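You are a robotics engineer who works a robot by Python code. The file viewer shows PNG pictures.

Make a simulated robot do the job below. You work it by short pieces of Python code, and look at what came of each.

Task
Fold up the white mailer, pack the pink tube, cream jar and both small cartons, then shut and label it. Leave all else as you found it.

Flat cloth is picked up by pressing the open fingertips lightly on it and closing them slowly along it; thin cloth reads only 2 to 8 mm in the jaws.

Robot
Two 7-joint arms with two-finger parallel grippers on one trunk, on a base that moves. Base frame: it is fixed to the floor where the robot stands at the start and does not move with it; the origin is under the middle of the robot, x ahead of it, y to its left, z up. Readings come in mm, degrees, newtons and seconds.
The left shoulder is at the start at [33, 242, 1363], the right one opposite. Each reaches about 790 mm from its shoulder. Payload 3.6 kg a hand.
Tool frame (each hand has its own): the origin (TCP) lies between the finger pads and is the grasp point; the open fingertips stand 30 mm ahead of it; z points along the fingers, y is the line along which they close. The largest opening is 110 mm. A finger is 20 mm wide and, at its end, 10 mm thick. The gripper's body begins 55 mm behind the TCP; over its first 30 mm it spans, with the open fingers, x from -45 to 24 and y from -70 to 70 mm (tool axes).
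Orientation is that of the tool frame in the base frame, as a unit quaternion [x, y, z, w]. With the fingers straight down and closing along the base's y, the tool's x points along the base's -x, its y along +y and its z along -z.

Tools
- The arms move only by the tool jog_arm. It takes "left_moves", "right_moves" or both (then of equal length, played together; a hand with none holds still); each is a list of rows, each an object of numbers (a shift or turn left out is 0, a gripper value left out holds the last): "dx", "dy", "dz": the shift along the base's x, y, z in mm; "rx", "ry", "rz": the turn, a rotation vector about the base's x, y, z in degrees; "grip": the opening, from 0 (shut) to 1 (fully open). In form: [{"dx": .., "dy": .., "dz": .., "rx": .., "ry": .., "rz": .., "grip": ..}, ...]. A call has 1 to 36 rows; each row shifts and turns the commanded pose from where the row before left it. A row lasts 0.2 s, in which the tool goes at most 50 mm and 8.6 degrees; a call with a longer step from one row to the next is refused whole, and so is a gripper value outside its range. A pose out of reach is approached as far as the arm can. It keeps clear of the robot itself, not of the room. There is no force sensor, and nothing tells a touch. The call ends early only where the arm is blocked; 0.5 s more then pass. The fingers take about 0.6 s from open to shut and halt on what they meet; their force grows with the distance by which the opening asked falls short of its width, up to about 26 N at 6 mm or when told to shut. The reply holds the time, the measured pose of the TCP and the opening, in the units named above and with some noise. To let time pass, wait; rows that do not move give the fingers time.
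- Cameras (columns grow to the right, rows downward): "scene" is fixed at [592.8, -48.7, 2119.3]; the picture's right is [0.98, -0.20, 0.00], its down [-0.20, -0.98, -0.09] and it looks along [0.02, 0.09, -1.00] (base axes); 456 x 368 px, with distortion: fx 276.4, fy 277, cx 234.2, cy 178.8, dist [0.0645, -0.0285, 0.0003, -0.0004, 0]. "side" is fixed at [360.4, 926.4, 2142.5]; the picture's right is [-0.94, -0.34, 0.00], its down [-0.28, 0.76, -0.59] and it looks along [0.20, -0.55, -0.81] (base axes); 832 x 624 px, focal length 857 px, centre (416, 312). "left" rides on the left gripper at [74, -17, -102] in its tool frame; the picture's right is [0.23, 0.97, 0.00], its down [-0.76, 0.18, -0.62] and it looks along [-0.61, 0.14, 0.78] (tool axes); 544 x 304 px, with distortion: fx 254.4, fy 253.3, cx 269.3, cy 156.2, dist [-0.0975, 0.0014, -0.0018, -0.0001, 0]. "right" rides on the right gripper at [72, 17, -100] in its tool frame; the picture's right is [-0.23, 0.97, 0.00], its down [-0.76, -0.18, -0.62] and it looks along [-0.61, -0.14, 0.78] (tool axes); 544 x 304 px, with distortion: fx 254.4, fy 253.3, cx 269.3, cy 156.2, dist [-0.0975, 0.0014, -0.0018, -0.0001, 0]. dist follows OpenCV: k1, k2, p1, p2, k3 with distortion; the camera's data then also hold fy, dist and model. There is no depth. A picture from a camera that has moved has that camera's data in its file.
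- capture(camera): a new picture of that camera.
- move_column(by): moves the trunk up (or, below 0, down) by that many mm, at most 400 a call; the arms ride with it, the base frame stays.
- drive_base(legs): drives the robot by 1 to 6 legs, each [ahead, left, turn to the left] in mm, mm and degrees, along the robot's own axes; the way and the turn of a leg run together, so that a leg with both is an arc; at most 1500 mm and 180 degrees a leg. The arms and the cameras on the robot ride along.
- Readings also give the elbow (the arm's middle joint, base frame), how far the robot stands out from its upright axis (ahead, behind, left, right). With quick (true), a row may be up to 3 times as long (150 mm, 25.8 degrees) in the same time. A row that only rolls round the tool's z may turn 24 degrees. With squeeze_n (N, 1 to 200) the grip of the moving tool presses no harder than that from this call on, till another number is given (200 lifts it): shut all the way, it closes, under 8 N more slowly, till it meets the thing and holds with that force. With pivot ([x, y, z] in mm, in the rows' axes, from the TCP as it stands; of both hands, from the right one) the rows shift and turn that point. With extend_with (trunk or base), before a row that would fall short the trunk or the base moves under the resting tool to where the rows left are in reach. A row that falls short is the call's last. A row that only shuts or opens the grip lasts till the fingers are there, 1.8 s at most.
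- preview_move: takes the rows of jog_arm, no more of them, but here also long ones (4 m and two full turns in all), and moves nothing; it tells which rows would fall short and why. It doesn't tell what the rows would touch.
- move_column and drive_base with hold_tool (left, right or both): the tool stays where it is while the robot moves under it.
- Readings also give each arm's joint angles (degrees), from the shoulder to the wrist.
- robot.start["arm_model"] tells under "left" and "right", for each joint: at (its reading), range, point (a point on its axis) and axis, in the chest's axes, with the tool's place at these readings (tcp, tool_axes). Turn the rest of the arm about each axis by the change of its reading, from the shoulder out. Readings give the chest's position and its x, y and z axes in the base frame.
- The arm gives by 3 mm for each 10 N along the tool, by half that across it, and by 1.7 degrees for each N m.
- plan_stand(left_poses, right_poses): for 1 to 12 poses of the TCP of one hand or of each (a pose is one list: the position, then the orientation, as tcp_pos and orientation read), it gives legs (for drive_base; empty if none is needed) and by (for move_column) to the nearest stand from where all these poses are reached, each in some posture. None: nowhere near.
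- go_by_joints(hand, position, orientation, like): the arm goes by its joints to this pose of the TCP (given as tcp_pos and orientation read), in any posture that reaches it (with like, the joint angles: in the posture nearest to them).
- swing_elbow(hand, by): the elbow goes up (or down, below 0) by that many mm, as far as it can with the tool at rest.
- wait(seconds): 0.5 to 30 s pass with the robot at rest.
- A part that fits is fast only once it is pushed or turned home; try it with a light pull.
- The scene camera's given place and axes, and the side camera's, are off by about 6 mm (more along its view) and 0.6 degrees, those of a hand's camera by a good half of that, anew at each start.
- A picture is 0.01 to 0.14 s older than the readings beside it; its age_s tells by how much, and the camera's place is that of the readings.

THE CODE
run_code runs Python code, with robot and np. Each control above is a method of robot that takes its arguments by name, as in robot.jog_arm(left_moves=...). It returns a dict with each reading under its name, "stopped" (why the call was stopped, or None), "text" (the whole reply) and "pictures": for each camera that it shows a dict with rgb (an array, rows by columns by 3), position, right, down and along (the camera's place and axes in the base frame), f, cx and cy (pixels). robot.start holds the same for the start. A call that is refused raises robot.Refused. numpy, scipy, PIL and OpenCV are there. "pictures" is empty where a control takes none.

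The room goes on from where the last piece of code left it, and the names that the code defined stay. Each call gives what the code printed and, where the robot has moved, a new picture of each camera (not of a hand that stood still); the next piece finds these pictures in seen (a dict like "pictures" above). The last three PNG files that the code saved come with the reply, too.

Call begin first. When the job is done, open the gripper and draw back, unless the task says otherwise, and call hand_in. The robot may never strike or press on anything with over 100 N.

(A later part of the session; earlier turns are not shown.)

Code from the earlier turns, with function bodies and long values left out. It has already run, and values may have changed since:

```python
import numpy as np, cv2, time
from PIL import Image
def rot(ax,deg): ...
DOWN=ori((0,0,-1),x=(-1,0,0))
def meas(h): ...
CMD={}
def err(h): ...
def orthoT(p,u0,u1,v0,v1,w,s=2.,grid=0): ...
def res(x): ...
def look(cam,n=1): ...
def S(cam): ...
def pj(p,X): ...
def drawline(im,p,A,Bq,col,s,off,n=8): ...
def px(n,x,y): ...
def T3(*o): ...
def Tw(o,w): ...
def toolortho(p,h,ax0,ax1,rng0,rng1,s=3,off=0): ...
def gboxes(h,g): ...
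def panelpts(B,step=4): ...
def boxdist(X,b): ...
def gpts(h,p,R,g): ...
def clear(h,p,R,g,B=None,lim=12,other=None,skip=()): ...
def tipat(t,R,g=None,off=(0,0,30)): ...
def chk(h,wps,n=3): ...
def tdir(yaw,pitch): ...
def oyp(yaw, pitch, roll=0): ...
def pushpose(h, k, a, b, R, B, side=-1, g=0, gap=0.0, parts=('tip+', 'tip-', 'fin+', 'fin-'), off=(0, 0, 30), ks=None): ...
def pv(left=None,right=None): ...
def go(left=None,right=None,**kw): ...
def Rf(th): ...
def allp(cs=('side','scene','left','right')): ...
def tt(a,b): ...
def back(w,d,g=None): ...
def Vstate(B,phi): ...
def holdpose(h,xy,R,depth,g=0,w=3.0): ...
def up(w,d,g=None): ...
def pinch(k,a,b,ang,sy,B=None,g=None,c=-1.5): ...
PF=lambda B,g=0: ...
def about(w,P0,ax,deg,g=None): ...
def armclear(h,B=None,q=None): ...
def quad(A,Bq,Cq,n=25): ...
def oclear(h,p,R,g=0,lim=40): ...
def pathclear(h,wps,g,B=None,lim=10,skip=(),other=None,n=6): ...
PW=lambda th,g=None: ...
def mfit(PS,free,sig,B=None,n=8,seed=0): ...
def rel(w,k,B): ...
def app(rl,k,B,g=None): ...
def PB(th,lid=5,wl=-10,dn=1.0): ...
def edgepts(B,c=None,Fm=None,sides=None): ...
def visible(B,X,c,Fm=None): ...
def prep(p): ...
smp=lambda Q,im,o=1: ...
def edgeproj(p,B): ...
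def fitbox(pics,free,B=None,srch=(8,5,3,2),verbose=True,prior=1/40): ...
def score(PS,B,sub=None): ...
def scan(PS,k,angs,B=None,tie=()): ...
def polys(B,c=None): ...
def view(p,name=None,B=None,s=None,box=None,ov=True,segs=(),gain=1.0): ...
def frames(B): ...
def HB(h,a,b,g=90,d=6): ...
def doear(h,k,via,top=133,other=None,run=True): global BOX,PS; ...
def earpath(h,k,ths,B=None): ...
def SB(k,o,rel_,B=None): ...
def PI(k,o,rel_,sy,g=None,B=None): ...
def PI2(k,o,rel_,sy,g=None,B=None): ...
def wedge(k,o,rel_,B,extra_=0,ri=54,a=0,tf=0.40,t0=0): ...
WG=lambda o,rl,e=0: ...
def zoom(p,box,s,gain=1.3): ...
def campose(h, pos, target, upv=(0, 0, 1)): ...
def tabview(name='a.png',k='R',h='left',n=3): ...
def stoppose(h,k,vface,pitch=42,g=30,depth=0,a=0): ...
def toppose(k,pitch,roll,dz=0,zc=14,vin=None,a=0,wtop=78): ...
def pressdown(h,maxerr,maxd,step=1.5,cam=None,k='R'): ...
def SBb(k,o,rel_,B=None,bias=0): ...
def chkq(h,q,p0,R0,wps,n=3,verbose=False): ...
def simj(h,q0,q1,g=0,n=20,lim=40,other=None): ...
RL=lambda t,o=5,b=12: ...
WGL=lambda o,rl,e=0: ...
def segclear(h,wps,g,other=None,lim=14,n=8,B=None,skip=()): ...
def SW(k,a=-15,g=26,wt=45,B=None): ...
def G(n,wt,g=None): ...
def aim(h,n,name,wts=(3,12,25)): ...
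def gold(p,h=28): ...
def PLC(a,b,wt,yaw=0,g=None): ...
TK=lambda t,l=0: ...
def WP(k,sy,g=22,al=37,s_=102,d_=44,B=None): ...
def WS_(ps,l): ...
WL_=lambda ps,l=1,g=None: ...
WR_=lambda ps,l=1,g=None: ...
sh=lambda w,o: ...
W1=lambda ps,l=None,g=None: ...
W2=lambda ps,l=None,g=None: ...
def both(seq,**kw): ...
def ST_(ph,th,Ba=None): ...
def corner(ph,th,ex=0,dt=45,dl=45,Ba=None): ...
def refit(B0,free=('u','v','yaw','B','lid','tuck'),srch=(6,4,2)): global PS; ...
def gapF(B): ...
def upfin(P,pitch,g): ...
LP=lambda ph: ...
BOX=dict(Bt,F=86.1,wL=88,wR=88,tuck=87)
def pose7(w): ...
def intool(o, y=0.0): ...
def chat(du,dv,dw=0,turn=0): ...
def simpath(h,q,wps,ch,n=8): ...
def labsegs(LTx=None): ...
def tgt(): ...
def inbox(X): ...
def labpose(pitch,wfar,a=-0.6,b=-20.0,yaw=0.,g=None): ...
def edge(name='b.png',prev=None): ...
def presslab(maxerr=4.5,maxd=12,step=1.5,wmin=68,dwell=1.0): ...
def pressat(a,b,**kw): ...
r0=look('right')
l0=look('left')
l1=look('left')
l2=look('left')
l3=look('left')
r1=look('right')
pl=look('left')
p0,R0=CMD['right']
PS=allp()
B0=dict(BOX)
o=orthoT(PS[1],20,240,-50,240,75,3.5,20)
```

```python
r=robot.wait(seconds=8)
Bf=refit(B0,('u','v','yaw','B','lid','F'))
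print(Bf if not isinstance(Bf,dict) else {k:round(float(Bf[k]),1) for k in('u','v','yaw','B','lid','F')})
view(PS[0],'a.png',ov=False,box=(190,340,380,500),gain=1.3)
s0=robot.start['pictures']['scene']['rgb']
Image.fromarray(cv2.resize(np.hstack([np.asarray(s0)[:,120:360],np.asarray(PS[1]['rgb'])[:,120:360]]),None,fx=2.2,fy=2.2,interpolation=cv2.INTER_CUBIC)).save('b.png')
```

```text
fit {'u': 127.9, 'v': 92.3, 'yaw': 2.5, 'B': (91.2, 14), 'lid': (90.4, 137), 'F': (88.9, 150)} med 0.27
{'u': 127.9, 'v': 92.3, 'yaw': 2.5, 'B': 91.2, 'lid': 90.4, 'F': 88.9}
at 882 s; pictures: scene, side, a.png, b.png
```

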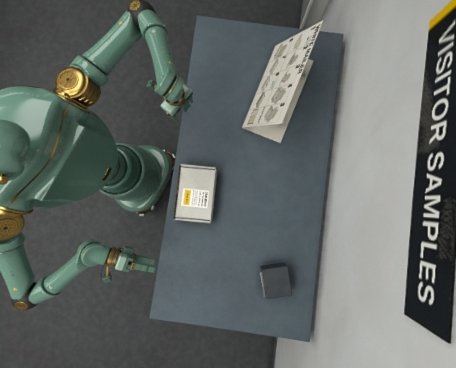

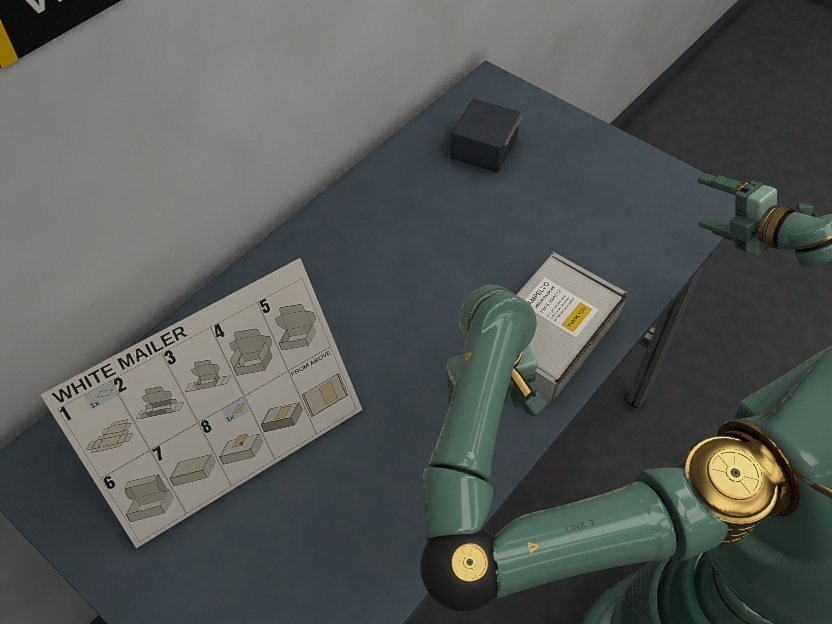

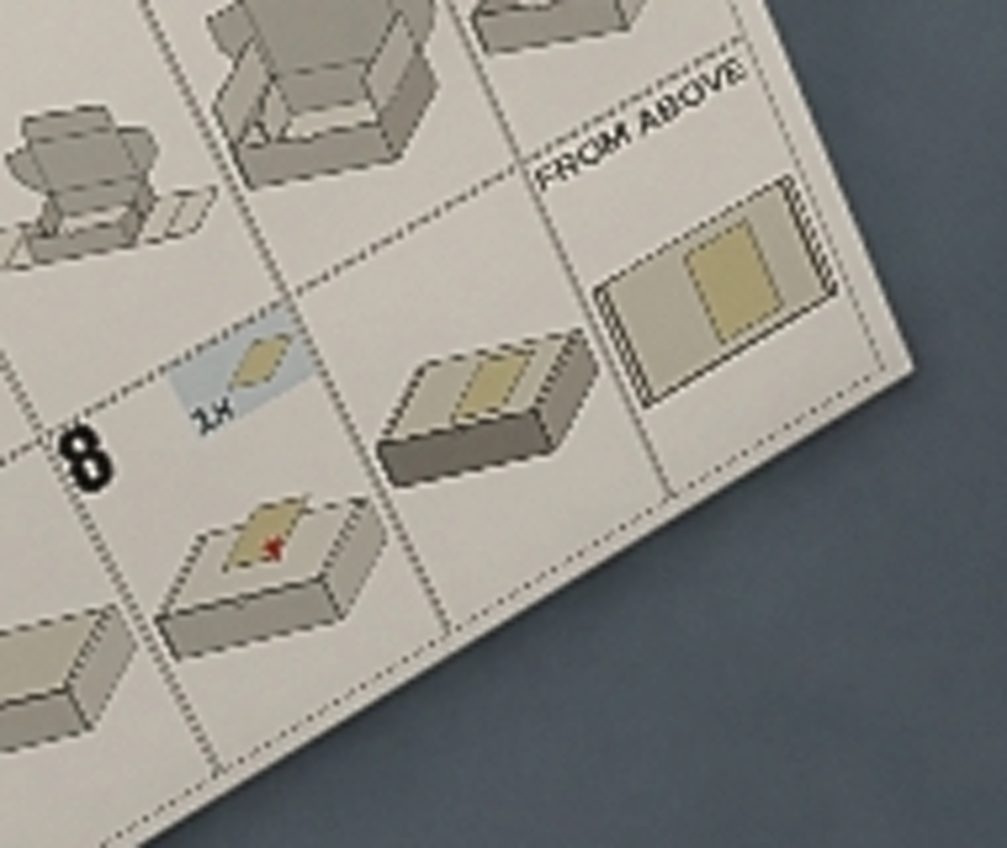

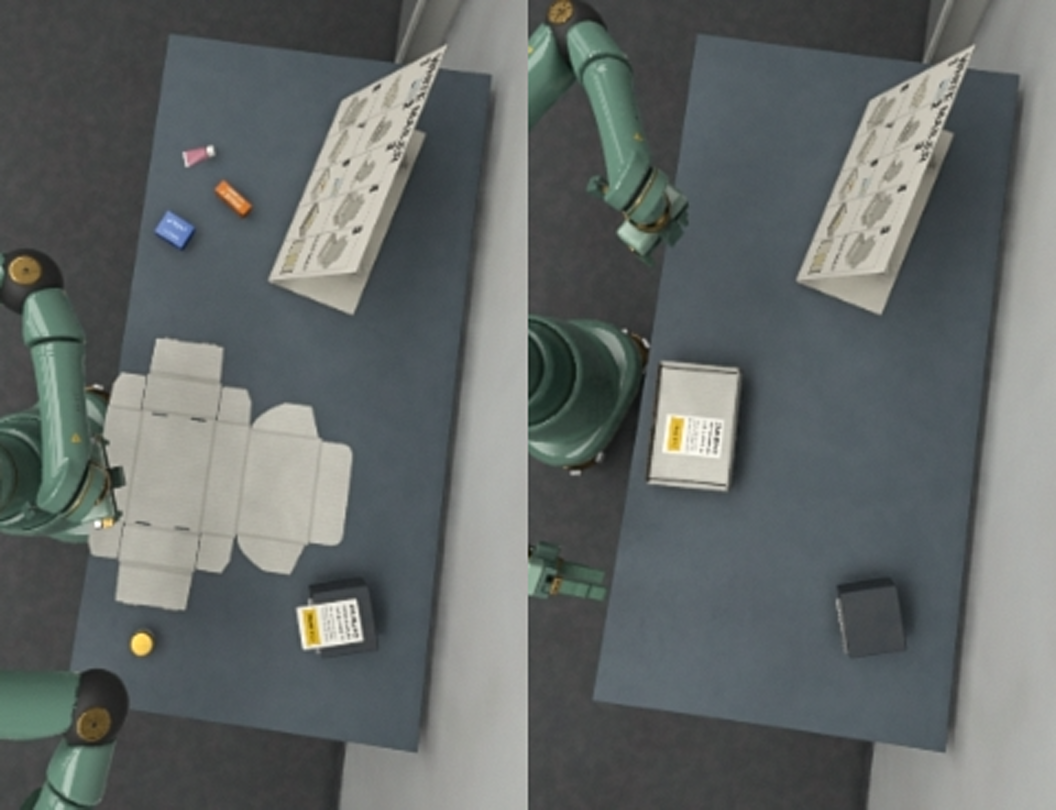

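Request:
hand_in()

```text
Handed in.
```

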